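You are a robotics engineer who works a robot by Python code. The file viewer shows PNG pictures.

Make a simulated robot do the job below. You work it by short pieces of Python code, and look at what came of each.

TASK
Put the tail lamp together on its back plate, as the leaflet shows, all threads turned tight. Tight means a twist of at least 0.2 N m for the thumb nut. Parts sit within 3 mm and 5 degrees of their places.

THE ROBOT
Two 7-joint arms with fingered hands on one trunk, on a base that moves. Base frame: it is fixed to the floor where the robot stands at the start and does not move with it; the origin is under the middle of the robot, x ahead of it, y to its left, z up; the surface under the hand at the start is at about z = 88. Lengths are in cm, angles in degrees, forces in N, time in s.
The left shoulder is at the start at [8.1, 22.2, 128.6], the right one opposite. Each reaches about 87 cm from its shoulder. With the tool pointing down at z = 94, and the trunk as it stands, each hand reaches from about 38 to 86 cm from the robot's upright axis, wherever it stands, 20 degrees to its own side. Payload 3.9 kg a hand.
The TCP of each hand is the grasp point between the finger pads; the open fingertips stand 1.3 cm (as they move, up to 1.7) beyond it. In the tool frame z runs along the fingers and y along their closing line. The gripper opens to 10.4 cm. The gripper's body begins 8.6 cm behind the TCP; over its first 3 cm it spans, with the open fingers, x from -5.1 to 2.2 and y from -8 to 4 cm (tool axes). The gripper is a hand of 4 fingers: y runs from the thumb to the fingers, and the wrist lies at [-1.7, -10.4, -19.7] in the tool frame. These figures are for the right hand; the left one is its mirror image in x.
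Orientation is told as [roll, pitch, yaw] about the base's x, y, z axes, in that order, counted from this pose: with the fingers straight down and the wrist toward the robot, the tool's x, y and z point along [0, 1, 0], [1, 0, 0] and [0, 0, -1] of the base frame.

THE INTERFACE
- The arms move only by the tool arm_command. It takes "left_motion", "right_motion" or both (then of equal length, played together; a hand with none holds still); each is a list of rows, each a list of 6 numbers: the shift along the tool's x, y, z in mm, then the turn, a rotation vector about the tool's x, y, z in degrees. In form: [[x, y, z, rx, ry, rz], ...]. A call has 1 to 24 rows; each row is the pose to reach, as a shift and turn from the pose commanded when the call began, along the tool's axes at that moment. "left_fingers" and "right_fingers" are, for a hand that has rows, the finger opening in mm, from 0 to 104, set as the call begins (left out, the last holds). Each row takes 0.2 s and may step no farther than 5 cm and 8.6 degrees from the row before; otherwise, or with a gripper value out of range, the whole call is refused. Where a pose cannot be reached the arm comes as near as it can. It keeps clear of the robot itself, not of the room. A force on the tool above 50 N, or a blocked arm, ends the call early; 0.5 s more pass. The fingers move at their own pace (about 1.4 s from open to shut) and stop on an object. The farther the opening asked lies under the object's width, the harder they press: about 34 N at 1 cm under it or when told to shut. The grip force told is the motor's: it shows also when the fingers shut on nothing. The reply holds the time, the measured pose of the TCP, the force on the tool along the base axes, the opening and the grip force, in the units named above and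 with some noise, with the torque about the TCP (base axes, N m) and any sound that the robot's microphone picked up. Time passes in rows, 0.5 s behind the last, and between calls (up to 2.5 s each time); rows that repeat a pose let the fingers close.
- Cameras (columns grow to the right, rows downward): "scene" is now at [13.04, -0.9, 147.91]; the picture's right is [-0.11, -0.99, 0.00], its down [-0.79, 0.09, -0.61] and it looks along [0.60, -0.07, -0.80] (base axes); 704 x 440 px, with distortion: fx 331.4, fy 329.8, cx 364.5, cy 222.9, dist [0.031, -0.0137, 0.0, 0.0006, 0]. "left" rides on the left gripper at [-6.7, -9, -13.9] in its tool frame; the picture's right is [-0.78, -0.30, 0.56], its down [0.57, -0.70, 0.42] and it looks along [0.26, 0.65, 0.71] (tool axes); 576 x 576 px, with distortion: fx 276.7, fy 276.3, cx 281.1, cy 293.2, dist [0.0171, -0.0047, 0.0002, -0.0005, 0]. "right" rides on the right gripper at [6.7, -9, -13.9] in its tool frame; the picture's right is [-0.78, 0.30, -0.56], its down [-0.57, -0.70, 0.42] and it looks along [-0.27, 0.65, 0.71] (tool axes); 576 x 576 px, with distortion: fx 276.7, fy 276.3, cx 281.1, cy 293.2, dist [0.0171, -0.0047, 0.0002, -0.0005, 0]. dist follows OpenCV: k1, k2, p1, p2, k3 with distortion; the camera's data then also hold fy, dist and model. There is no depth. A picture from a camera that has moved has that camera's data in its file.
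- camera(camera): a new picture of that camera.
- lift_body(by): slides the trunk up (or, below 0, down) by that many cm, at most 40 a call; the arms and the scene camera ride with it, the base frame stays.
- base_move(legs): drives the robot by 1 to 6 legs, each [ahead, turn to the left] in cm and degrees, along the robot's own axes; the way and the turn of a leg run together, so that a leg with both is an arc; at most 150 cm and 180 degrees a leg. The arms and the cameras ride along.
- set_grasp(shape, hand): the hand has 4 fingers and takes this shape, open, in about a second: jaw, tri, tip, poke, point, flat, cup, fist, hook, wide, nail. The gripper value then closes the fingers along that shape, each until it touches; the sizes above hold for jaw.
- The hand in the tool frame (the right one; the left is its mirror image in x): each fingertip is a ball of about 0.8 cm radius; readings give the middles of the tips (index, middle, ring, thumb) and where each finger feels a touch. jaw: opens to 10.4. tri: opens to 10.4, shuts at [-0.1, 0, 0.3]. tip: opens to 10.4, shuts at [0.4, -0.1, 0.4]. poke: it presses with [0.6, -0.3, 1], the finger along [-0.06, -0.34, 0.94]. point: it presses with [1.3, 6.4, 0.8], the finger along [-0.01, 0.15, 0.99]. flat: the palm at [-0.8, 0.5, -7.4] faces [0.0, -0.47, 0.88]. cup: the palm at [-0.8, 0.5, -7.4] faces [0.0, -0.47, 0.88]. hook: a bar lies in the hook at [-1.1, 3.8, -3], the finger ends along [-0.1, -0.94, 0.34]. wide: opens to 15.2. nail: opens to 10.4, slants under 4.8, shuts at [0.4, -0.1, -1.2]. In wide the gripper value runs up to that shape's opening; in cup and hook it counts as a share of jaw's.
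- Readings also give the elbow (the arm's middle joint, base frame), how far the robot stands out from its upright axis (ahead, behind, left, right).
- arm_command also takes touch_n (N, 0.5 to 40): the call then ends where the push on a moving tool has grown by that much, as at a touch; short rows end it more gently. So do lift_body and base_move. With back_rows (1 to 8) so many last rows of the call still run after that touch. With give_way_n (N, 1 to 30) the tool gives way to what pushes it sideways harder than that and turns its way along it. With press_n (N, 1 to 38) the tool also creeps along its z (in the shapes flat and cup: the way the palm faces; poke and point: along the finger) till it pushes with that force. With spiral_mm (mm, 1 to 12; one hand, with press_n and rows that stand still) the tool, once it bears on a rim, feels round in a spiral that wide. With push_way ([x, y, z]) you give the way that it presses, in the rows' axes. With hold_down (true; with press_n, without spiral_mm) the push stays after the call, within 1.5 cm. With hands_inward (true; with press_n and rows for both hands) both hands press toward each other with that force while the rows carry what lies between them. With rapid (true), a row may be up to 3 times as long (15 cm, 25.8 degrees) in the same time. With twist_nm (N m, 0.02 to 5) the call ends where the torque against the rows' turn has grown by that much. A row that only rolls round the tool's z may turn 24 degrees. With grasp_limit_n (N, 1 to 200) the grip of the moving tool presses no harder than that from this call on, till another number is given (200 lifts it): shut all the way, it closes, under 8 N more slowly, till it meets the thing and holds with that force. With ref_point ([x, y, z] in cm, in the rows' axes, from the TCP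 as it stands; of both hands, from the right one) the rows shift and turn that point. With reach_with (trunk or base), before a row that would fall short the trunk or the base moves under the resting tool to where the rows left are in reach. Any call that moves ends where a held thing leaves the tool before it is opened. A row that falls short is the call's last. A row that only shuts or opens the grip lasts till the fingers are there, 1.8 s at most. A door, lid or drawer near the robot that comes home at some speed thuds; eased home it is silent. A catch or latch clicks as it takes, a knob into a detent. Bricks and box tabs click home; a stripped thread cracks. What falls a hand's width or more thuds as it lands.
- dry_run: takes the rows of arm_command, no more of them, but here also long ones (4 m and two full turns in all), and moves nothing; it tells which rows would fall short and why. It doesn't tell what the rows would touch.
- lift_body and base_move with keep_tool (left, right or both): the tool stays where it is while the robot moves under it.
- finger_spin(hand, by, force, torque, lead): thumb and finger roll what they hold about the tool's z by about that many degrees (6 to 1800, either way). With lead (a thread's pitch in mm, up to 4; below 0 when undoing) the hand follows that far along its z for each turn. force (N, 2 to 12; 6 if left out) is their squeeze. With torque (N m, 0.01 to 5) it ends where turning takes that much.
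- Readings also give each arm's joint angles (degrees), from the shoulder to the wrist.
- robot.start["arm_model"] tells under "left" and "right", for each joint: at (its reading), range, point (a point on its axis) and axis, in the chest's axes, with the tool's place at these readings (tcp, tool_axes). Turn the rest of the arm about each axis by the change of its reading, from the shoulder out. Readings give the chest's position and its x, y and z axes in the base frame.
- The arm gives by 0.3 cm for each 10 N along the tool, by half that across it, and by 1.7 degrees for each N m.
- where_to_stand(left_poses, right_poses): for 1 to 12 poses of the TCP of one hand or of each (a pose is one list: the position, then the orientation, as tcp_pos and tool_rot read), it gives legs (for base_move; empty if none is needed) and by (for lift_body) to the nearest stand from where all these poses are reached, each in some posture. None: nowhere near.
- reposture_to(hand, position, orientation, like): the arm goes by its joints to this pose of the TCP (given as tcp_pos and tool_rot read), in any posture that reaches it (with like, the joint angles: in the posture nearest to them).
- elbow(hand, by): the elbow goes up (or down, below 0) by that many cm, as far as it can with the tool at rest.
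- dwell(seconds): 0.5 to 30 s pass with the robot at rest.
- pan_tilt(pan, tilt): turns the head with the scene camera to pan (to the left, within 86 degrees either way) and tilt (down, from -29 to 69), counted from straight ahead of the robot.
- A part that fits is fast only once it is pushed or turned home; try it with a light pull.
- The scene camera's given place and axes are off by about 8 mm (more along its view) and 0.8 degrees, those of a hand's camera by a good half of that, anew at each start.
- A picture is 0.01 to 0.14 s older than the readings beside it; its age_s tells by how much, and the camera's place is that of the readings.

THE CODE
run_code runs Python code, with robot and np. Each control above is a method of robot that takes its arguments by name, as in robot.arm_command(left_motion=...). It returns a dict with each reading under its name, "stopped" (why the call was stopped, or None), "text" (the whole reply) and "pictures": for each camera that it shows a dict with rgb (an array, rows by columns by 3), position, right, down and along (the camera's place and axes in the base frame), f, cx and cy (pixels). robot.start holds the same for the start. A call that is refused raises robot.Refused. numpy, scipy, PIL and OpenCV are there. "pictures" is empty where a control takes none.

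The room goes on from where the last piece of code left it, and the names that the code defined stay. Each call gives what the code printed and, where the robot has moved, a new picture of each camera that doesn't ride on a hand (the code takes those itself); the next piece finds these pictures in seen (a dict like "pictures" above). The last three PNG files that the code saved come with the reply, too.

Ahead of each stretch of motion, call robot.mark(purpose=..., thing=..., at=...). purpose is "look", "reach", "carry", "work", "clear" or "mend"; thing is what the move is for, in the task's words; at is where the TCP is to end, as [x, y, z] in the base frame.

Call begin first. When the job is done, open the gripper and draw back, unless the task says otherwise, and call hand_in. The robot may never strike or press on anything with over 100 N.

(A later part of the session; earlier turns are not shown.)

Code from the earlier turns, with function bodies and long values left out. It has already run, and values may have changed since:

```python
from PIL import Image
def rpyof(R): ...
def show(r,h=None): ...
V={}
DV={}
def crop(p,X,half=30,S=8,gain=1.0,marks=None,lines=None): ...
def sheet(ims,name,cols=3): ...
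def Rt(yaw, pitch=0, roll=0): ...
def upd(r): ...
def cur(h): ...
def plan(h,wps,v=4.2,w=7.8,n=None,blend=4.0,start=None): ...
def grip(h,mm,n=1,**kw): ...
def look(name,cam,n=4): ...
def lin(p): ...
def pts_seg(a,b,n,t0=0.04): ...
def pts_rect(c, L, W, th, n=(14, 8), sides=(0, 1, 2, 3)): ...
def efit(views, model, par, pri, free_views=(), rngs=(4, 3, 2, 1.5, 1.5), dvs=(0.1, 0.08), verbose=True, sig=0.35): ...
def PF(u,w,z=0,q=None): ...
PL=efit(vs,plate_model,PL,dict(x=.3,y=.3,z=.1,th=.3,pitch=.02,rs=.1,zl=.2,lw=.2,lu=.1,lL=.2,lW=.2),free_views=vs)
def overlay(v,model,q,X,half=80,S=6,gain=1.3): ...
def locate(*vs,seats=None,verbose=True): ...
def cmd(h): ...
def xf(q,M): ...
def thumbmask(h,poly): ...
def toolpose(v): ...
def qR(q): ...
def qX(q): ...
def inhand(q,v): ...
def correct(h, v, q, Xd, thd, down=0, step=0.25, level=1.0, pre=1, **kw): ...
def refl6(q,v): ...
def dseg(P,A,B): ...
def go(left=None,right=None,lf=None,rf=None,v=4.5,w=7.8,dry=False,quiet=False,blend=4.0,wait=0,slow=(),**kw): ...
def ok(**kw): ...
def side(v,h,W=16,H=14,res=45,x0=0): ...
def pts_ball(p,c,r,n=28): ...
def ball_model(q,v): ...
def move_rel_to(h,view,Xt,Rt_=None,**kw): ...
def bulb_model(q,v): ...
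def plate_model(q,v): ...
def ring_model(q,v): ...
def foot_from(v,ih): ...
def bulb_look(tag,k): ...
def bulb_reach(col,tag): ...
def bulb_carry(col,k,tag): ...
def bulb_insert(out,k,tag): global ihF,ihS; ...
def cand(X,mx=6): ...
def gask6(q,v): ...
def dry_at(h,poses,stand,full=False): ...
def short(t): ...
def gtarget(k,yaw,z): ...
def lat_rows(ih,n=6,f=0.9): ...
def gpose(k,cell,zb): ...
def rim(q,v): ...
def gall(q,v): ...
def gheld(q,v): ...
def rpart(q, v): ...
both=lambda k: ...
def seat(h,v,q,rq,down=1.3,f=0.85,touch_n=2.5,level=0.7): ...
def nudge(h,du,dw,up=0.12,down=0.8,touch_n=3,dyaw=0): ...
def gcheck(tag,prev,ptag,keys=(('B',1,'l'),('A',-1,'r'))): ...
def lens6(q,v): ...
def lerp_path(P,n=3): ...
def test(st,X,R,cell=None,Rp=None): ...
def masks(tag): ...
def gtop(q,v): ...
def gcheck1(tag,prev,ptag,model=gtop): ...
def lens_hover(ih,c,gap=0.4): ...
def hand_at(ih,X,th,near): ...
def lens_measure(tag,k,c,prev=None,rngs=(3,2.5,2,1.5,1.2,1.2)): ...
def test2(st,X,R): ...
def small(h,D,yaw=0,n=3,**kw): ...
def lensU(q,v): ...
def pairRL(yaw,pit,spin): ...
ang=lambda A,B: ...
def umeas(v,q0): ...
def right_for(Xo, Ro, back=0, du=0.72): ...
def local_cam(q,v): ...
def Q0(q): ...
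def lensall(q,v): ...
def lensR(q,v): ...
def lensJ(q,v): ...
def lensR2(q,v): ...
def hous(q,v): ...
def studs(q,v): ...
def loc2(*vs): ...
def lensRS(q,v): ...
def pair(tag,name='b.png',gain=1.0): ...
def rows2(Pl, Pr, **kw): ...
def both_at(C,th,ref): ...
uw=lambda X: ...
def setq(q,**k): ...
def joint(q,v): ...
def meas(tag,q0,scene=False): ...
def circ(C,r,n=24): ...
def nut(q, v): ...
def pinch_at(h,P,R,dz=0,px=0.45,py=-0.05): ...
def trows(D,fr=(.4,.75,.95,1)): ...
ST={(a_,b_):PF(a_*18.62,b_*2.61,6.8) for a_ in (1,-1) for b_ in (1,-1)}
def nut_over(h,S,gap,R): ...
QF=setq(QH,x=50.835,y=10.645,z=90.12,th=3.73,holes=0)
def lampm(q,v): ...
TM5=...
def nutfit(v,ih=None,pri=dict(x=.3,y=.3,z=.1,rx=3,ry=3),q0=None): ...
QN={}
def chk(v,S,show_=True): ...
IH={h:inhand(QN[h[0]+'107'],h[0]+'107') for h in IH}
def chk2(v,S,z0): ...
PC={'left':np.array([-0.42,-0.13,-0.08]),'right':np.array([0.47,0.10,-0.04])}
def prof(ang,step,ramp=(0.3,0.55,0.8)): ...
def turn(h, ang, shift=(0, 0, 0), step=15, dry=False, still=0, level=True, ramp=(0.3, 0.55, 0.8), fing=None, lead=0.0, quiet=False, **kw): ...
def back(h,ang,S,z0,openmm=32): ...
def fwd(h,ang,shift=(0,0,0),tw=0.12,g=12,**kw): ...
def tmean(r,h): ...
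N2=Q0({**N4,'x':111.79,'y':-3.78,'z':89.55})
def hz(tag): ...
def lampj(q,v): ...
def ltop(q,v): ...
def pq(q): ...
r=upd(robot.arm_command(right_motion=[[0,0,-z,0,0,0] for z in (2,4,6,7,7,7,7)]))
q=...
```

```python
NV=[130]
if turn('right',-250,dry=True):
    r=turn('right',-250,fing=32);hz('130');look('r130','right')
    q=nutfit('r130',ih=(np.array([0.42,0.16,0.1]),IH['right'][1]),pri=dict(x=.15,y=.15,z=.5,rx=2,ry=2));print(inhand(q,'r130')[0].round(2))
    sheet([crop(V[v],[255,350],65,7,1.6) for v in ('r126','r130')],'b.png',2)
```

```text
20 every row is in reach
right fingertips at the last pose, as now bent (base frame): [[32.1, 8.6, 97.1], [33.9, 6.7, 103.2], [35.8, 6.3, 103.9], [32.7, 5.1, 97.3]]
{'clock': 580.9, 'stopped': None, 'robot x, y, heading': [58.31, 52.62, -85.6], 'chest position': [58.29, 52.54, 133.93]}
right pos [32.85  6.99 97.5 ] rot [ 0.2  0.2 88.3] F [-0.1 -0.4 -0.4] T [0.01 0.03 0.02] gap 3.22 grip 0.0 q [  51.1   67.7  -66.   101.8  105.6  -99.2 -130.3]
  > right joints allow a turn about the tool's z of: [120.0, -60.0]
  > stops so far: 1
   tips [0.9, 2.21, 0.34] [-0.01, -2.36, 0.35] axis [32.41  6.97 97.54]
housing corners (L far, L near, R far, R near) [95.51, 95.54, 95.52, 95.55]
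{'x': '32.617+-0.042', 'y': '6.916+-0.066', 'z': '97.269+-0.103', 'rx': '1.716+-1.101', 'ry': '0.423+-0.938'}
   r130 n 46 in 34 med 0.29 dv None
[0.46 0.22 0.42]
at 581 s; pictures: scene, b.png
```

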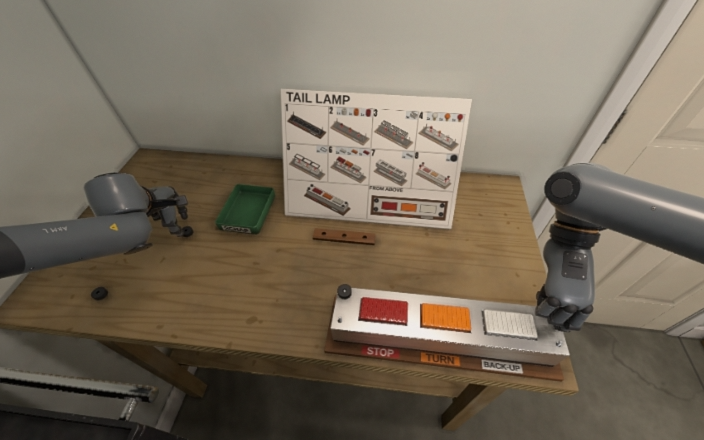

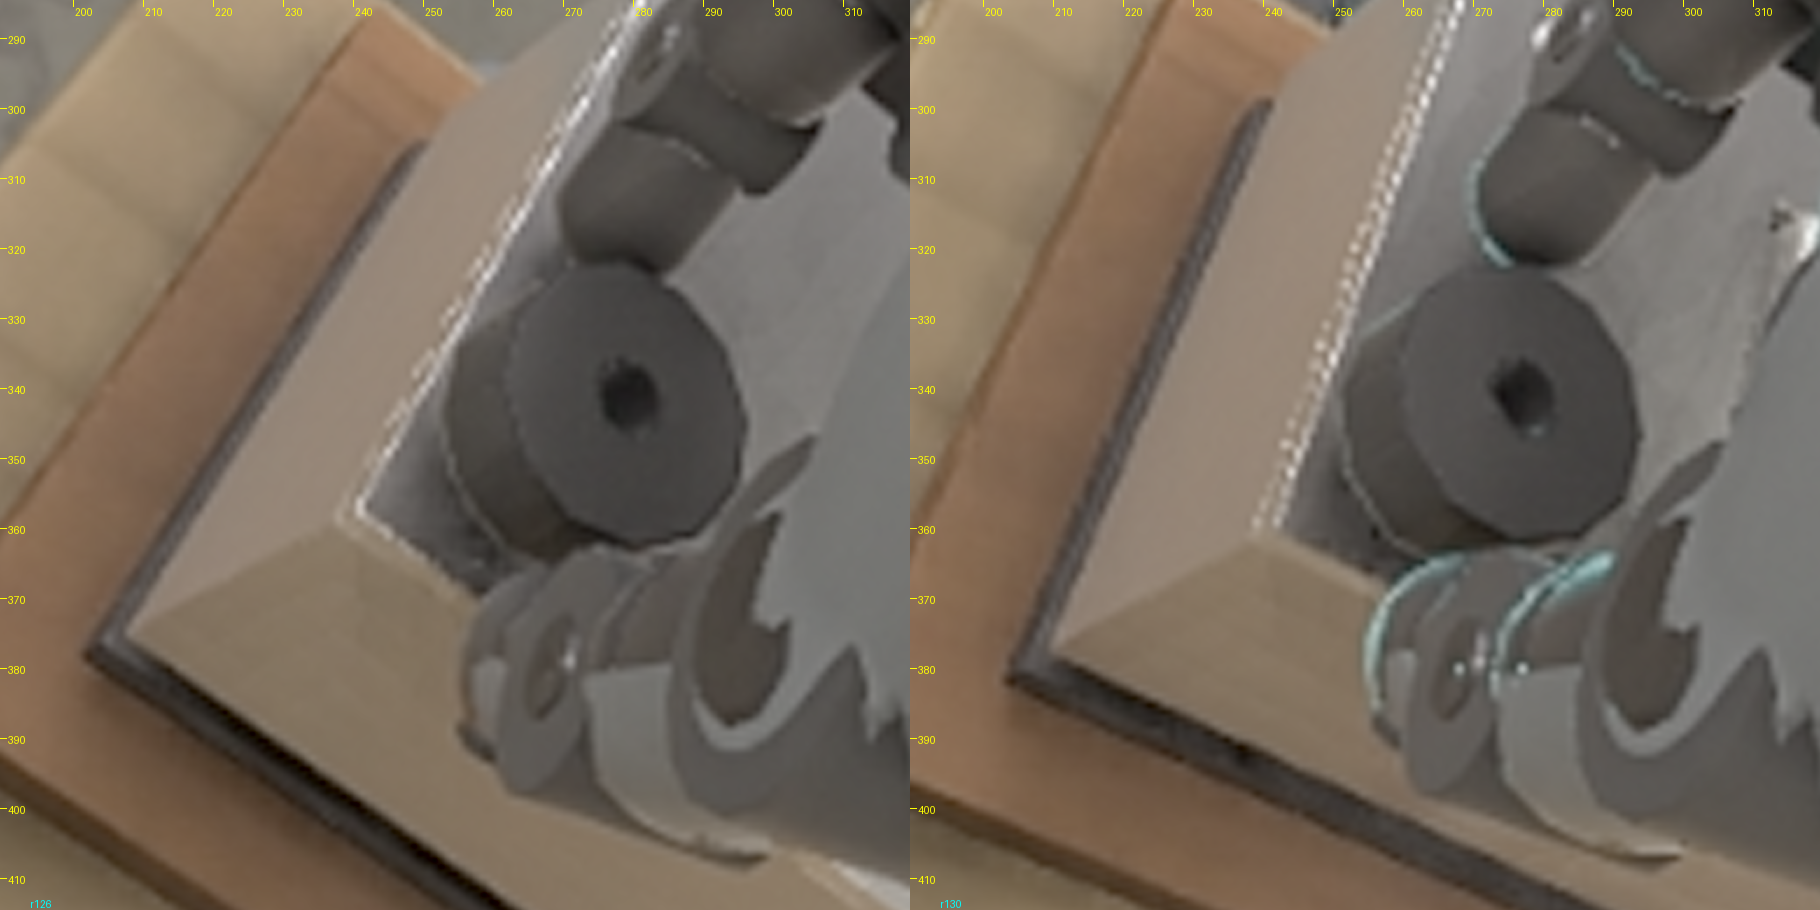

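```python
BD=dict(bL=43.0,bu=0.0,bf=6.25,bb=-5.2,pL=40.0,pW=8.46,zb=PL['zl'])
def board(q,v):
    c=uw(V[v]['o0']);M=[];z=q['zb']
    P=lambda u,w,z:PF(u,w,z)
    l,r_=q['bu']+q['bL']/2,q['bu']-q['bL']/2
    # top edges of the wooden board (colour step)
    if c[1]<0:
        M.append((*pts_seg(P(r_,q['bb'],z),P(l,q['bb'],z),70,.02),0,4))
        M.append((*pts_seg(P(-q['pL']/2,-q['pW']/2,z),P(q['pL']/2,-q['pW']/2,z),70,.02),(-.8,-.3,0),4))
    else: M.append((*pts_seg(P(l,q['bf'],z),P(r_,q['bf'],z),70,.02),0,4))
    if c[0]<-20:
        M.append((*pts_seg(P(r_,q['bf'],z),P(r_,q['bb'],z),24,.06),0,4));M.append((*pts_seg(P(-q['pL']/2,q['pW']/2,z),P(-q['pL']/2,-q['pW']/2,z),20,.06),(-.8,-.3,0),4))
    if c[0]>20:
        M.append((*pts_seg(P(l,q['bb'],z),P(l,q['bf'],z),24,.06),0,4));M.append((*pts_seg(P(q['pL']/2,-q['pW']/2,z),P(q['pL']/2,q['pW']/2,z),20,.06),(-.8,-.3,0),4))
    return M
vs=['r122','r124','r125','r126','r130','l111','l113','l118']
for v in vs: DV[v]=np.zeros(6);V[v]['mask']=thumbmask(V[v]['cam'],TM5)
BD=efit(vs,board,BD,dict(bL=.5,bb=.3,pL=.3,pW=.3),free_views=vs,rngs=(4,3,2,1.5))
def hous2(q,v):
    c=local_cam(q,v);L,W,H=q['L'],q['W'],q['H'];M=[]
    f=[i for i,b in enumerate((c[0]>L/2,c[1]>W/2,c[0]<-L/2,c[1]<-W/2)) if b]
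    M.append((*pts_rect([0,0,H],L,W,0,(70,16)),0,8))
    if V[v]['cam']!='scene' and f: M.append((*pts_rect([0,0,0],L,W,0,(70,16),f),1,6))
    return xf(q,M)
def corners(q): return 'z',[float((qX(q)+qR(q)@[a*18.62,b*2.61,q['H']])[2].round(2)) for a in (1,-1) for b in (-1,1)],'w',[float(uw(qX(q)+qR(q)@[a*18.62,0,q['H']])[1].round(2)) for a in (1,-1)],'u %.2f'%uw(qX(q)+qR(q)@[0,0,q['H']])[0]
for vs in (['s122','r122'],['s124','r124'],['s125','r125'],['s130','r130']):
    q=efit(vs,hous2,setq(QF,z=90.3,ry=.8),dict(x=.2,y=.2,th=.4,z=.5,rx=1.5,ry=2),rngs=(4,3,2,1.5),verbose=False);print(vs,corners(q))
crop(V['r130'],[290,380],130,5,1.5,marks=np.vstack([m[0] for m in board(BD,'r130')+hous2(q,'r130')])).save('a.png')
```

```text
{'bL': '43.256+-0.078', 'bb': '-5.611+-0.037', 'pL': '39.996+-0.079', 'pW': '8.599+-0.076'}
   r122 n 163 in 158 med 0.05 dv [ 0.02  0.2  -0.01 -0.05  0.01 -0.02]
   r124 n 165 in 160 med 0.05 dv [ 0.07  0.02  0.05  0.03  0.01 -0.07]
   r125 n 164 in 159 med 0.05 dv [-0.06  0.05 -0.08 -0.   -0.02 -0.04]
   r126 n 163 in 158 med 0.04 dv [-0.05  0.08 -0.05 -0.01 -0.01 -0.02]
   r130 n 182 in 158 med 0.09 dv [-0.06 -0.03 -0.02  0.08 -0.04 -0.14]
   l111 n 153 in 145 med 0.09 dv [-0.   -0.13  0.04  0.02 -0.   -0.05]
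   l113 n 60 in 60 med 0.14 dv [-0.09 -0.06  0.03  0.02 -0.02  0.01]
   l118 n 28 in 26 med 0.11 dv [ 0.11 -0.11  0.03  0.04  0.04  0.01]
['s122', 'r122'] ('z', [95.48, 95.51, 96.02, 96.05], 'w', [0.01, -0.02], 'u 0.13')
['s124', 'r124'] ('z', [95.48, 95.51, 96.1, 96.13], 'w', [0.02, -0.13], 'u 0.13')
['s125', 'r125'] ('z', [95.45, 95.47, 96.1, 96.12], 'w', [0.02, -0.13], 'u 0.12')
['s130', 'r130'] ('z', [95.52, 95.54, 95.78, 95.8], 'w', [-0.0, 0.09], 'u 0.13')
at 581 s; pictures: a.png
```

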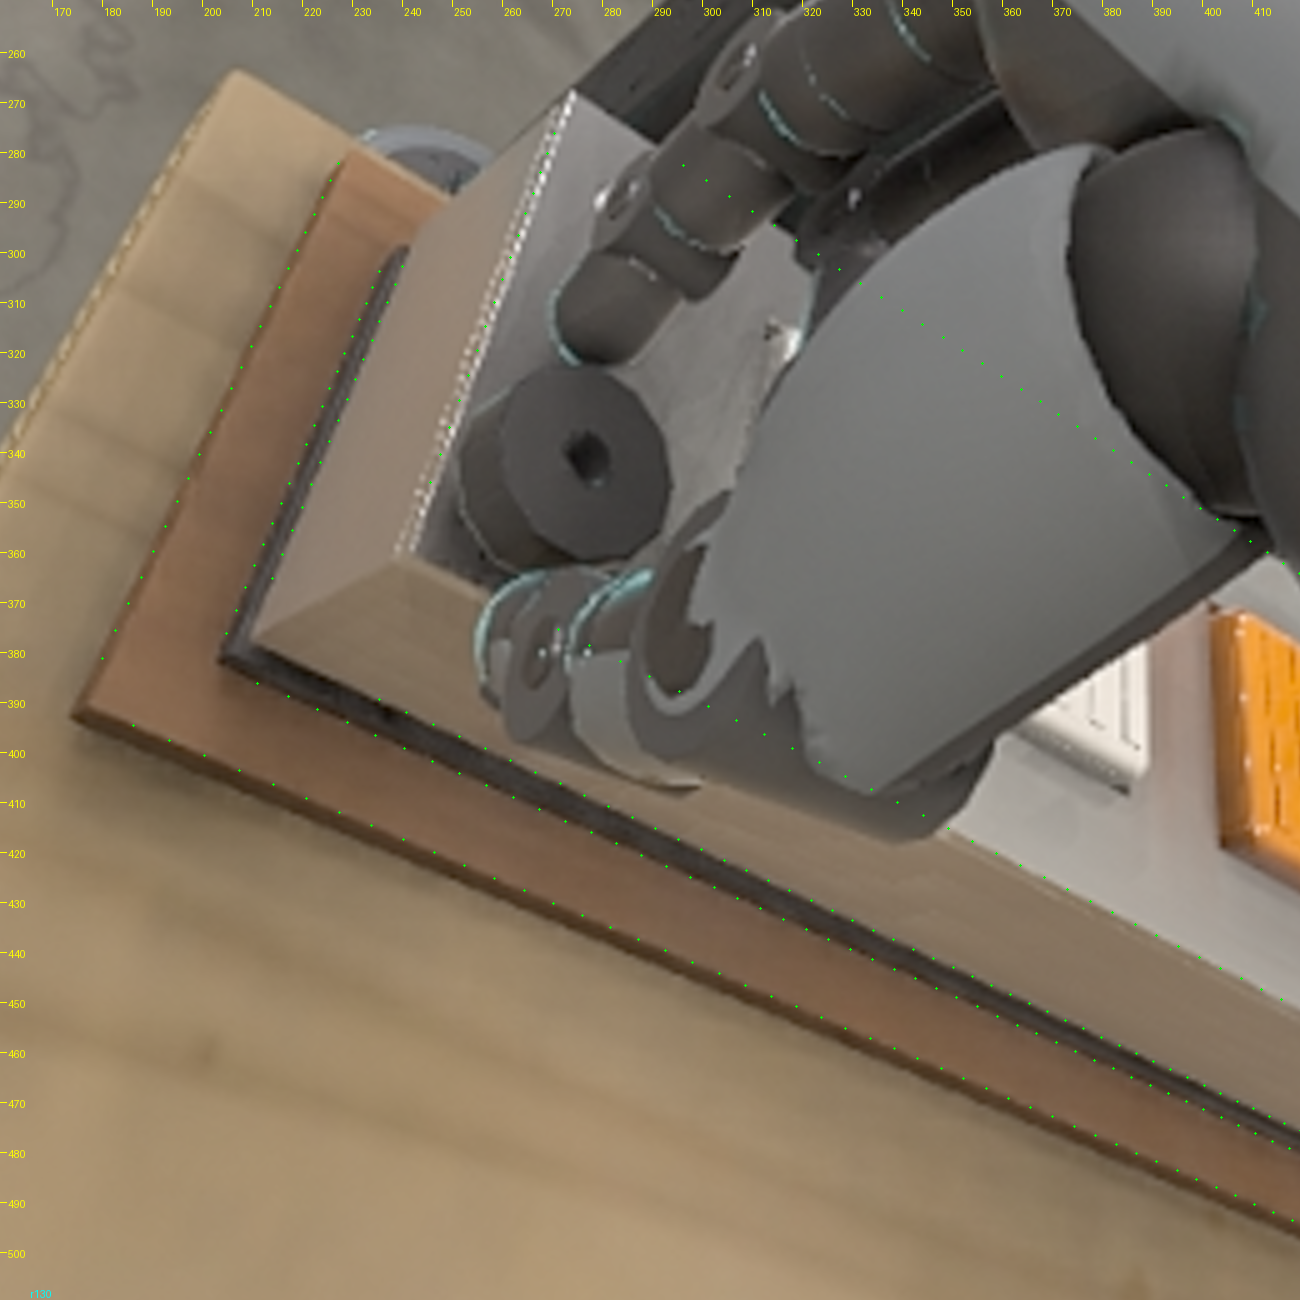

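```python
def jfit(tag,h='right'):
    v=h[0]+tag;look(v,h);V[v]['mask']=thumbmask(h,TM5);efit([v],board,BD,{},free_views=[v],verbose=False)
    s='s'+tag;look(s,'scene',8);locate(s,seats=[],verbose=False)
    q=efit([s,v],hous2,setq(QF,z=90.2,ry=.3),dict(x=.2,y=.2,th=.4,z=.5,rx=1.5,ry=2),rngs=(4,3,2,1.5),verbose=False);print('  ',corners(q))
    import io,contextlib
    with contextlib.redirect_stdout(io.StringIO()):
        n=nutfit(v,ih=(PC[h]*[1,0,0]+[0,.16 if h=='right' else -.15,.1],IH[h][1]),pri=dict(x=.15,y=.15,z=.5,rx=2,ry=2))
    print('   nut',qX(n).round(2),'in hand',inhand(n,v)[0].round(2));return q,n
NV=[131]
r=upd(robot.arm_command(right_motion=[[0,0,2.0,0,0,0],[0,0,2.7,0,0,0]]))
for k in range(2):
    r=fwd('right',240,tw=0.25,g=18)
    if r['stopped']: break
    r=turn('right',-240,fing=32,quiet=True);print('back',r['stopped'],r['right_tcp_pos'],r['right_wrist_force'],r.get('right_touch'))
    jfit(str(NV[0]));NV[0]+=1
```

```text
fwd: None [32.15, 7.08, 97.25] [0.3, -0.1, -151.8] gap 2.08 grip 18.1 F [-1.7, -0.8, 0.8] T [-0.01, 0.03, 0.13] [0.77, 1.57, 0.37] [-0.06, -1.83, 0.2]
back None [32.94, 6.91, 97.12] [0.0, 0.1, -0.8] None
   ('z', [95.5, 95.55, 95.7, 95.75], 'w', [0.01, 0.06], 'u 0.11')
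   nut [32.52  6.91 97.21] in hand [0.42 0.23 0.07]
   fwd: None [32.11, 7.23, 97.12] [0.4, 0.0, -152.0] gap 2.12 grip 18.1 F [0.3, 0.6, -0.5] T [0.0, 0.01, 0.06] [0.8, 1.59, 0.36] [-0.12, -1.78, 0.16]
back None [32.85, 6.85, 97.14] [0.3, 0.4, 1.6] [[1.34, 2.34, 1.31], None, None, None]
   ('z', [95.52, 95.56, 95.66, 95.7], 'w', [0.02, 0.03], 'u 0.08')
   nut [32.53  6.93 97.14] in hand [0.4  0.2  0.11]
at 604 s; pictures: scene
```

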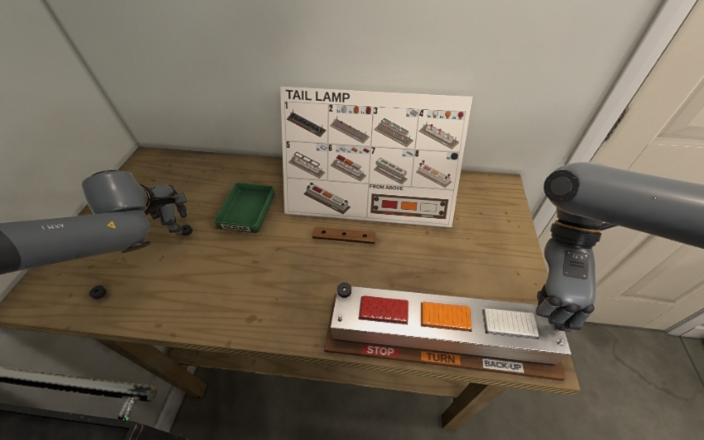

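```python
r=upd(robot.arm_command(right_motion=[[0,0,-1.2,0,0,0]]))
for k in range(3):
    r=fwd('right',240,tw=0.27,g=20)
    if r['stopped']: break
    r=turn('right',-240,fing=32,quiet=True);print('back',r['stopped'],r['right_tcp_pos'],r['right_wrist_force'],r.get('right_touch'))
    jfit(str(NV[0]));NV[0]+=1
show(r,'right')
```

```text
fwd: None [32.14, 7.13, 97.18] [0.2, 0.1, -151.5] gap 1.71 grip 19.7 F [-0.2, -2.5, 0.0] T [-0.05, 0.02, 0.12] [0.74, 1.67, 0.38] [-0.09, -1.74, 0.29]
back None [32.9, 6.85, 97.12] [0.0, 0.2, -1.0] None
   ('z', [95.54, 95.56, 95.59, 95.61], 'w', [0.03, 0.09], 'u 0.07')
   nut [32.5   6.89 97.15] in hand [0.44 0.22 0.09]
   fwd: None [32.04, 7.06, 97.07] [0.5, 0.2, -151.8] gap 1.73 grip 20.0 F [-0.6, -1.2, 0.6] T [-0.01, 0.01, 0.15] [0.83, 1.47, 0.35] [0.01, -1.8, 0.21]
back None [32.88, 6.92, 96.96] [-0.3, 0.3, 0.1] None
   ('z', [95.54, 95.57, 95.51, 95.54], 'w', [0.0, 0.06], 'u 0.05')
   nut [32.52  6.94 96.95] in hand [0.43 0.2  0.14]
   fwd: None [32.17, 7.14, 97.01] [0.0, -0.1, -151.5] gap 1.74 grip 19.7 F [-2.2, -2.8, 0.2] T [-0.05, 0.03, 0.24] [0.74, 1.51, 0.34] [-0.01, -1.7, 0.14]
back None [32.76, 6.84, 97.07] [0.0, -0.9, -1.0] None
   ('z', [95.52, 95.55, 95.46, 95.5], 'w', [-0.0, 0.07], 'u 0.03')
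   nut [32.5   6.9  97.01] in hand [0.43 0.16 0.09]
{'clock': 639.4, 'stopped': None, 'robot x, y, heading': [58.31, 52.62, -85.6], 'chest position': [58.37, 52.56, 134.41]}
right pos [32.76  6.84 97.07] rot [-0.2  0.1 88. ] F [ 0.  -0.9 -1. ] T [ 0.01 -0.02  0.01] gap 3.27 grip 0.2 q [  61.    68.8  -80.2  100.5  110.6  -91.9 -132.9]
  > right joints allow a turn about the tool's z of: [110.0, -70.0]
  > stops so far: 1
at 639 s; pictures: scene
```

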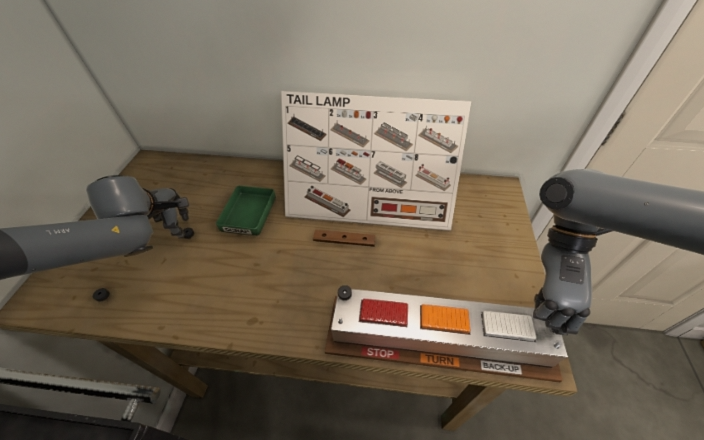

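```python
r=fwd('right',120,tw=0.35,g=25,step=6,ramp=(.5,));show(r,'right')
print([l for l in r['text'].split('\n') if 'sound' in l or 'hear' in l or 'crack' in l])
```

```text
fwd: stopped in row 19 (right hand): the torque grew by the amount asked; the commanded pose is now the measured one [32.44, 6.38, 96.96] [0.4, 0.0, -11.1] gap 1.39 grip 25.3 F [1.2, -0.3, 0.5] T [-0.02, 0.03, 0.29] [0.81, 1.42, 0.41] [-0.13, -1.67, 0.32]
{'clock': 646.3, 'stopped': 'stopped in row 19 (right hand): the torque grew by the amount asked; the commanded pose is now the measured one', 'robot x, y, heading': [58.31, 52.62, -85.6], 'chest position': [58.41, 52.55, 134.94]}
right pos [32.44  6.38 96.96] rot [  0.4   0.  -11.1] F [ 1.2 -0.3  0.5] T [-0.02  0.03  0.29] gap 1.39 grip 25.3 q [ 48.2  92.7 -76.9 115.6 123.1 -35.1 -66.4]
  > right_touch: [[0.74, 1.21, 0.43], -, -, [0.15, -1.24, 0.24]]
  > right joints allow a turn about the tool's z of: [10.0, -160.0]
  > stops so far: 1
  > stopped in row 19 (right hand): the torque grew by the amount asked; the commanded pose is now the measured one
[]
at 646 s; pictures: scene
```

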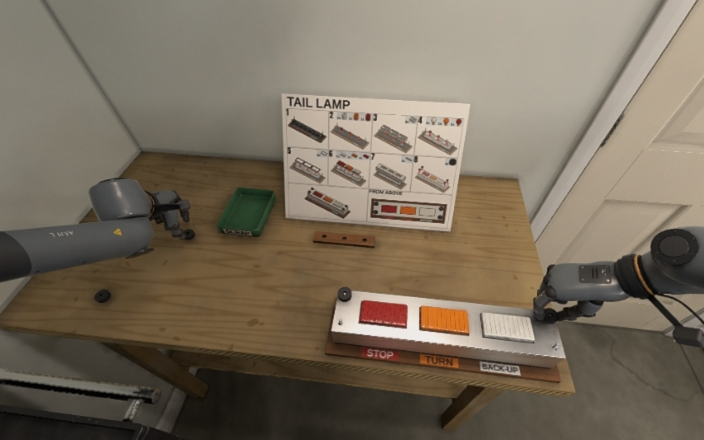

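```python
if turn('right',45,dry=True,step=3,ramp=(.6,)):
    r=turn('right',45,step=3,ramp=(.6,),twist_nm=0.11,lead=0.1)
```

```text
16 every row is in reach
right fingertips at the last pose, as now bent (base frame): [[33.5, 5.9, 96.6], [31.1, 6.2, 102.7], [29.3, 5.4, 103.5], [31.1, 8.0, 96.7]]
{'clock': 647.4, 'stopped': 'stopped in row 4 (right hand): the torque grew by the amount asked; the commanded pose is now the measured one', 'robot x, y, heading': [58.31, 52.62, -85.6], 'chest position': [58.41, 52.51, 134.93]}
right pos [32.42  6.42 96.95] rot [  0.4  -0.1 -15.2] F [-1.1  0.2  0.8] T [0.04 0.   0.42] gap 1.39 grip 25.5 q [ 47.8  93.9 -77.5 117.4 120.7 -31.9 -61.2]
  > right_touch: [[0.81, 1.21, 0.42], -, -, [0.0, -1.27, 0.16]]
  > right joints allow a turn about the tool's z of: [10.0, -170.0]
  > stops so far: 1
  > stopped in row 4 (right hand): the torque grew by the amount asked; the commanded pose is now the measured one
   tips [0.81, 1.42, 0.41] [-0.17, -1.73, 0.23] axis [32.51  6.85 96.99]
at 647 s; pictures: scene
```

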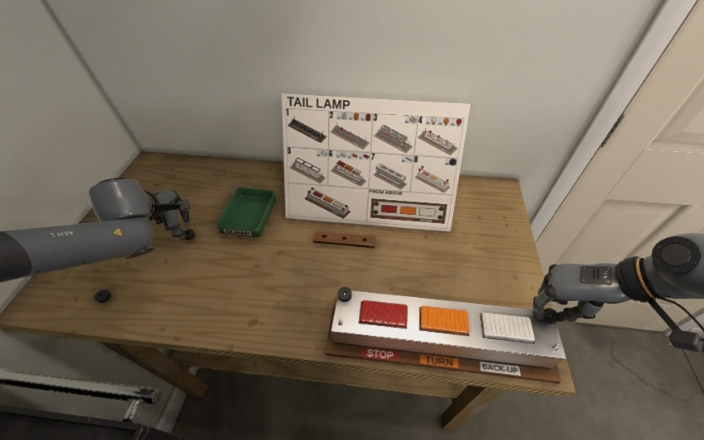

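```python
def tq(h,n=4):
    T=[];F=[]
    for i in range(n):
        r=upd(robot.dwell(seconds=0.5));T.append(r[h+'_ft_torque']);F.append(r[h+'_mean force'])
    T=np.array(T);F=np.mean(F,0);X,R=cur(h);ax=R@PC[h]/100
    print('Tz',T[:,2],'mean %.3f'%T[:,2].mean(),'about the nut %.3f'%(T[:,2].mean()-np.cross(ax,F)[2]),'F',F.round(1));return T[:,2].mean()
tq('right')
look('r137','right');crop(V['r137'],[275,350],70,7,1.6).save('b.png')
```

```text
Tz [0.4  0.4  0.41 0.41] mean 0.405 about the nut 0.402 F [-1.  -0.9  0.4]
at 649 s; pictures: scene, b.png
```

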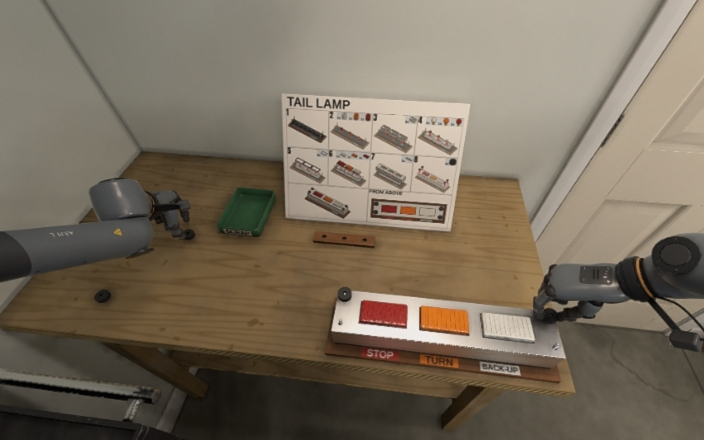

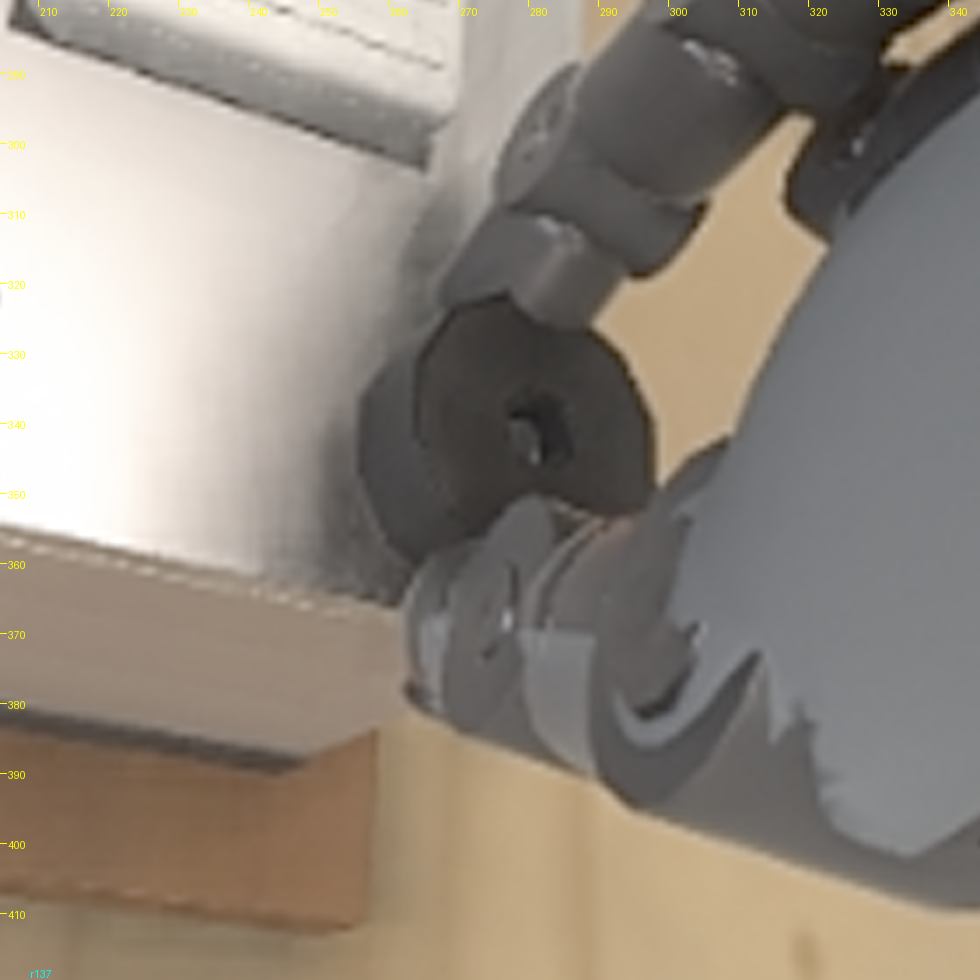

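```python
look('l138','left');a=efit(['l138'],nut,N2,dict(x=.5,y=.5),rngs=(6,4,3,2,1.5));print(inhand(a,'l138')[0],cmd('left')[0],cur('left')[0])
XL,RL=cmd('left');XR,RR=cmd('right')
IH['left']=(np.array([-0.42,-0.14,-0.06]),IH['left'][1])
for yl,P,yr in ((-125,[14,14,103],-100),(-115,[14,14,103],-100),(-125,[10,16,103],-100),(-135,[10,16,103],-100)):
    Rl=Rt(yl);TL=nut_over('left',ST[-1,1],2.0,Rl)
    Lw=[(XL+[0,0,3],RL,3),(np.array([92,6,103]),Rt(-80),8),(TL+[8,1,2.5],Rl,4),(TL,Rl),(TL-[0,0,2.9],Rl)]
    Rw=[(XR+[0,0,4.5],RR,2),(np.array(P,float),Rt(yr))]
    print(yl,P);ok(left=Lw,right=Rw)
```

```text
{'x': '111.822+-0.010', 'y': '-3.872+-0.009'}
   l138 n 58 in 48 med 0.26 dv None
[-0.45 -0.2   2.56] [112.36  -3.82  92.07] [112.31  -3.89  92.08]
-125 [14, 14, 103]
22 rows: every row is in reach
left fingertips at the last pose, as now bent (base frame): [[30.1, 10.2, 97.0], [33.4, 11.4, 102.0], [35.2, 10.5, 102.8], [33.8, 13.8, 97.1]]
right fingertips at the last pose, as now bent (base frame): [[14.6, 12.5, 102.6], [13.0, 14.4, 108.7], [11.1, 15.0, 109.5], [14.1, 15.7, 102.8]]
-115 [14, 14, 103]
22 rows: every row is in reach
left fingertips at the last pose, as now bent (base frame): [[30.5, 9.9, 97.0], [33.5, 11.6, 102.0], [35.4, 11.1, 102.8], [33.5, 14.1, 97.1]]
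right fingertips at the last pose, as now bent (base frame): [[14.6, 12.5, 102.6], [13.0, 14.4, 108.7], [11.1, 15.0, 109.5], [14.1, 15.7, 102.8]]
-125 [10, 16, 103]
22 rows: every row is in reach
left fingertips at the last pose, as now bent (base frame): [[30.1, 10.2, 97.0], [33.4, 11.4, 102.0], [35.2, 10.5, 102.8], [33.8, 13.8, 97.1]]
right fingertips at the last pose, as now bent (base frame): [[10.6, 14.5, 102.6], [9.0, 16.4, 108.7], [7.1, 17.0, 109.5], [10.1, 17.7, 102.8]]
-135 [10, 16, 103]
22 rows: every row is in reach
left fingertips at the last pose, as now bent (base frame): [[29.8, 10.5, 97.0], [33.3, 11.2, 102.0], [34.9, 10.0, 102.8], [34.1, 13.5, 97.1]]
right fingertips at the last pose, as now bent (base frame): [[10.6, 14.5, 102.6], [9.0, 16.4, 108.7], [7.1, 17.0, 109.5], [10.1, 17.7, 102.8]]
at 649 s; pictures: scene
```

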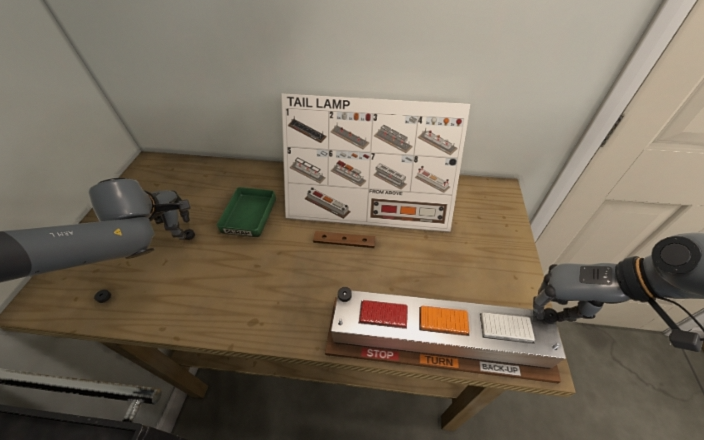

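```python
robot.mark(purpose='reach',thing='thumb nut',at=(XL-[0,0,2.6]).round(1).tolist())
Lr=[[0]*6]+trows([-0.02,-0.05,2.6],fr=(.15,.45,.75,.93,1))
Rr=[[0]*6]+[[0,0,-z,0,0,0] for z in (0,0,8,22,35)]
r=upd(robot.arm_command(left_motion=Lr,right_motion=Rr,right_fingers=35));show(r)
if not r['stopped']:
    r=grip('left',0,grasp_limit_n=9)
look('l139','left');a=efit(['l139'],nut,N2,dict(x=.5,y=.5));IH['left']=inhand(a,'l139');print(IH['left'][0])
overlay('l139',nut,a,qX(a),50,8,1.6).save('b.png')
```

```text
{'clock': 651.9, 'stopped': None, 'robot x, y, heading': [58.31, 52.62, -85.6], 'chest position': [58.44, 52.58, 134.93]}
left pos [112.37  -3.56  89.41] rot [  0.    0.1 -62. ] F [ 0.1 -0.3  1. ] T [0.04 0.02 0.01] gap 3.62 grip 0.0 q [ 42.7  72.6 -84.1  77.5  33.5 -26.1  84.6]
right pos [ 32.58   6.59 100.45] rot [  0.3   0.1 -15.9] F [-0.2 -0.5  0.1] T [ 0.01 -0.01  0.  ] gap 3.57 grip 0.2 q [ 49.6  98.2 -75.3 121.2 121.7 -34.1 -58.2]
  > left joints allow a turn about the tool's z of: [20.0, -90.0]
  > right joints allow a turn about the tool's z of: [10.0, -170.0]
  > stops so far: 1
{'clock': 653.0, 'stopped': None, 'robot x, y, heading': [58.31, 52.62, -85.6], 'chest position': [58.43, 52.56, 134.93]}
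left pos [112.35  -3.6   89.4 ] rot [  0.    0.1 -62. ] F [0.4 0.4 0.2] T [-0.01  0.02  0.01] gap 2.1 grip 8.7 q [ 42.7  72.6 -84.1  77.5  33.4 -26.1  84.6]
  > left_mean force: [0.0, -0.15, -0.09]
  > left_touch: [[-0.86, 1.11, 0.4], -, -, [0.01, -1.4, 0.3]]
  > right_mean force: [-0.09, -0.11, -0.03]
  > left joints allow a turn about the tool's z of: [20.0, -90.0]
  > stops so far: 1
tips [[-0.8, 1.64, 0.38], [1.04, -0.45, -4.76], [3.06, -0.74, -5.53], [0.06, -2.0, 0.27]]
{'x': '111.823+-0.010', 'y': '-3.922+-0.011'}
   l139 n 51 in 36 med 0.29 dv None
[-0.47 -0.22 -0.13]
at 653 s; pictures: scene, b.png
```

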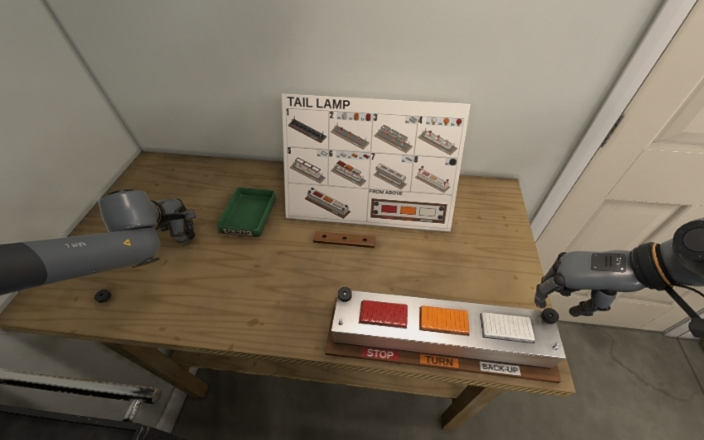

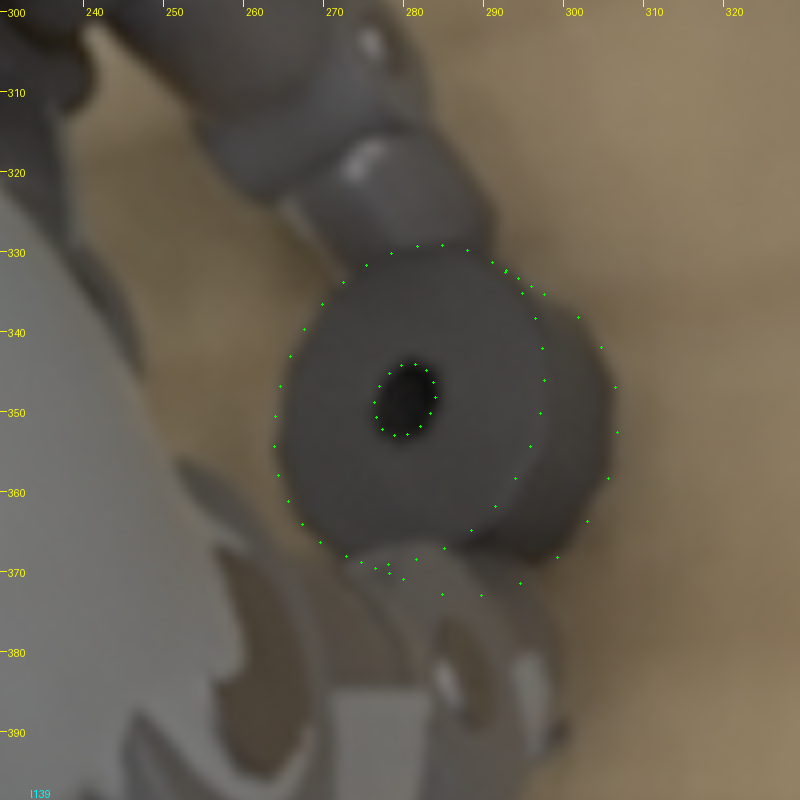

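```python
XL,RL=cmd('left');XR,RR=cmd('right')
Rl=Rt(-122);TL=nut_over('left',ST[-1,1],2.0,Rl)
Lw=[(XL+[0,0,4],RL,3),(np.array([92,3,102]),Rt(-78),9),(TL+[1.0,0,1.5],Rl,1.5),(TL,Rl)]
Rw=[(XR+[-5,0.5,1.5],Rt(-35),3),(np.array([14,13,103.]),Rt(-95))]
pl=plan('left',Lw,4.4,7.8,start=(XL,RL));print(np.array([np.r_[a[0],rpyof(a[1])[2]] for a in pl]).round(1))
if ok(left=Lw,right=Rw,v=4.4):
    robot.mark(purpose='carry',thing='thumb nut',at=(TL-[0,0,2.8]).round(1).tolist())
    r=go(left=Lw,right=Rw,v=4.4);print(r['left_fingertips'])
    look('l140','left');look('r140','right');pair('140',gain=1.2)
```

```text
[[ 112.3   -3.8   91.2  -62.2]
 [ 110.7   -3.2   94.1  -63.4]
 [ 106.9   -2.    95.7  -66.4]
 [ 103.1   -0.7   97.3  -69.3]
 [  99.3    0.6   98.9  -72.3]
 [  95.4    1.7  100.3  -75.3]
 [  91.3    2.8  101.2  -78.5]
 [  87.1    3.6  101.8  -81.6]
 [  82.9    4.3  102.   -84.8]
 [  78.6    5.   101.9  -88. ]
 [  74.4    5.6  101.9  -91.2]
 [  70.1    6.2  101.9  -94.4]
 [  65.9    6.8  101.9  -97.6]
 [  61.6    7.5  101.9 -100.8]
 [  57.3    8.1  101.8 -104. ]
 [  53.1    8.7  101.8 -107.2]
 [  48.8    9.3  101.8 -110.4]
 [  44.6   10.   101.8 -113.6]
 [  40.3   10.6  101.8 -116.8]
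 [  36.    11.2  101.7 -120. ]
 [  33.3   11.6  101.3 -121.8]
 [  32.3   11.6  100.2 -122. ]]
22 rows: every row is in reach
left fingertips at the last pose, as now bent (base frame): [[30.8, 10.7, 99.8], [33.5, 11.4, 105.0], [35.2, 10.6, 105.8], [33.5, 13.2, 99.9]]
right fingertips at the last pose, as now bent (base frame): [[14.7, 10.4, 102.6], [12.9, 13.5, 107.6], [11.1, 14.0, 108.4], [14.2, 15.7, 102.7]]
{'clock': 657.8, 'stopped': None, 'robot x, y, heading': [58.31, 52.62, -85.6], 'chest position': [58.38, 52.56, 134.93]}
left pos [ 32.32  11.92 100.38] rot [   0.2   -0.2 -121.9] F [-0.5  0.2 -0.9] T [ 0.01 -0.01  0.  ] gap 1.99 grip 8.8 q [ 69.1  -1.7 -90.2  88.7  27.8 -69.8  80.4]
right pos [ 14.01  12.96 103.  ] rot [  0.    0.  -94.9] F [-0.2 -0.3 -0.4] T [ 0.01  0.   -0.01] gap 3.6 grip 0.0 q [  83.1  134.2 -137.1  132.2   17.1  -16.9   72.6]
  > left_touch: [[-0.78, 1.11, 0.38], -, -, [0.0, -1.21, 0.28]]
  > left joints allow a turn about the tool's z of: [100.0, -30.0]
  > right joints allow a turn about the tool's z of: [110.0, -350.0]
  > stops so far: 1
22 rows; off by {'left': array([-0.  ,  0.31,  0.14]), 'right': array([ 0.01, -0.04,  0.  ])} elbows [74.15, 20.01, 123.97] [10.93, 51.22, 143.81]
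[[-0.8, 1.64, 0.38], [1.12, -0.33, -5.62], [3.01, -0.51, -6.34], [0.09, -1.89, 0.28]]
at 658 s; pictures: scene, b.png
```

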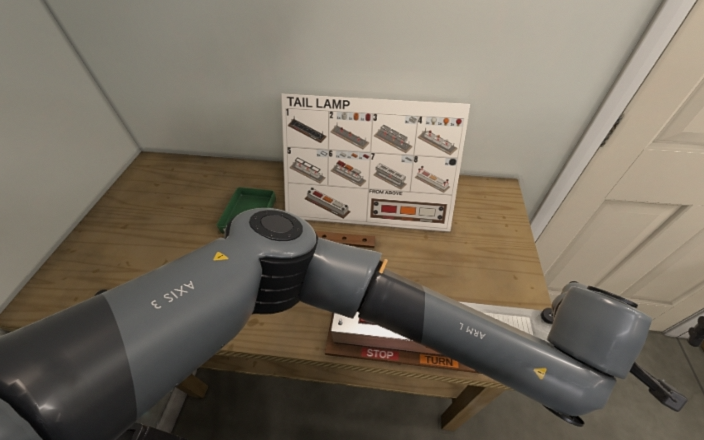

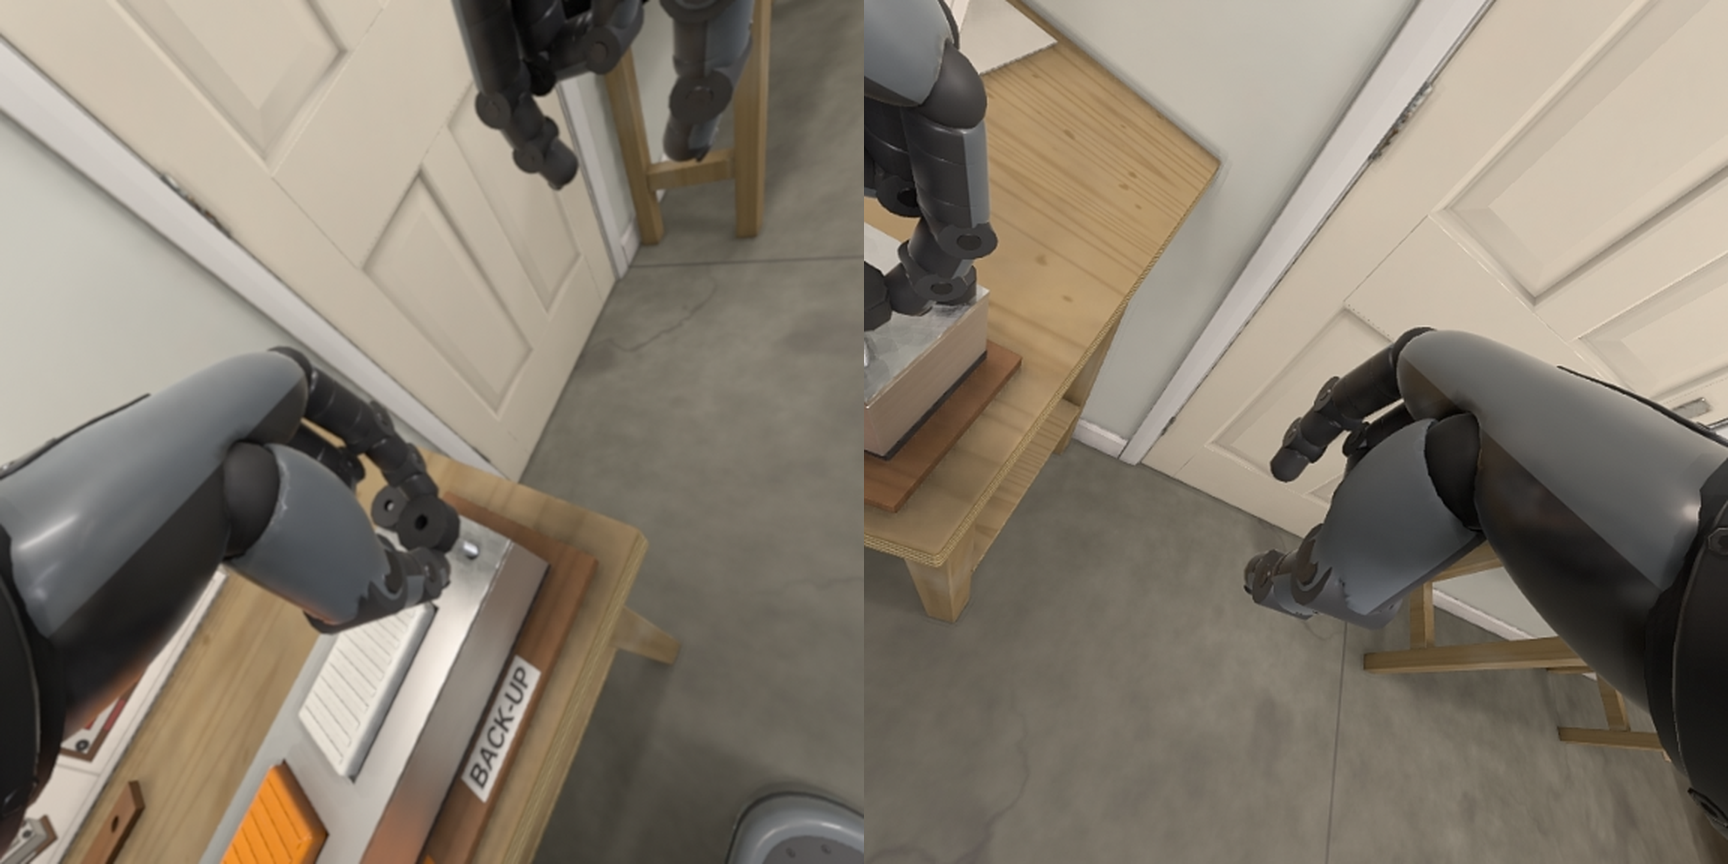

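```python
QF=setq(QF,z=90.07,x=50.83,y=10.68,th=3.64)
def chk(v,S):
    h=V[v]['cam'];V[v]['mask']=thumbmask(h,TM5);V[v]['seats']=[]
    efit([v],plate_model,PL,{},free_views=[v],rngs=(6,4,3,2,1.5))
    q=QN[v]=nutfit(v);B=qX(q)+qR(q)@[0,0,-1.6];print(v,'bottom-stud',(B-S).round(3),'top-stud',(qX(q)-S).round(3),'in hand',inhand(q,v)[0].round(3),'tool',toolpose(v)[0])
    return crop(V[v],qX(q)-[0,0,1.2],40,12,1.4,marks=np.vstack([m[0] for m in nut(q,v)]+[circ(S,.23,13),circ(S-[0,0,1.27],.3,13)]))
im=chk('l140',ST[-1,1]);im.save('b.png')
q=efit(['l140'],lambda q,v:xf(q,[(*pts_rect([0,0,q['H']],q['L'],q['W'],0,(90,24)),0,8)]),QF,dict(x=.1,y=.1,z=.1));
```

```text
{}
   l140 n 42 in 42 med 0.07 dv [ 0.03  0.01 -0.03 -0.01  0.01 -0.01]
{'x': '32.024+-0.016', 'y': '12.131+-0.062', 'z': '100.382+-0.079', 'rx': '-0.082+-0.951', 'ry': '0.659+-1.339'}
   l140 n 38 in 30 med 0.23 dv [ 0.03  0.01 -0.03 -0.01  0.01 -0.01]
l140 bottom-stud [-0.04  0.09  2.02] top-stud [-0.02  0.09  3.62] in hand [-0.45 -0.17 -0.1 ] tool [ 32.31  11.75 100.28]
{'x': '50.863+-0.013', 'y': '10.571+-0.019', 'z': '89.861+-0.028'}
   l140 n 75 in 73 med 0.08 dv [ 0.03  0.01 -0.03 -0.01  0.01 -0.01]
at 658 s; pictures: b.png
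```

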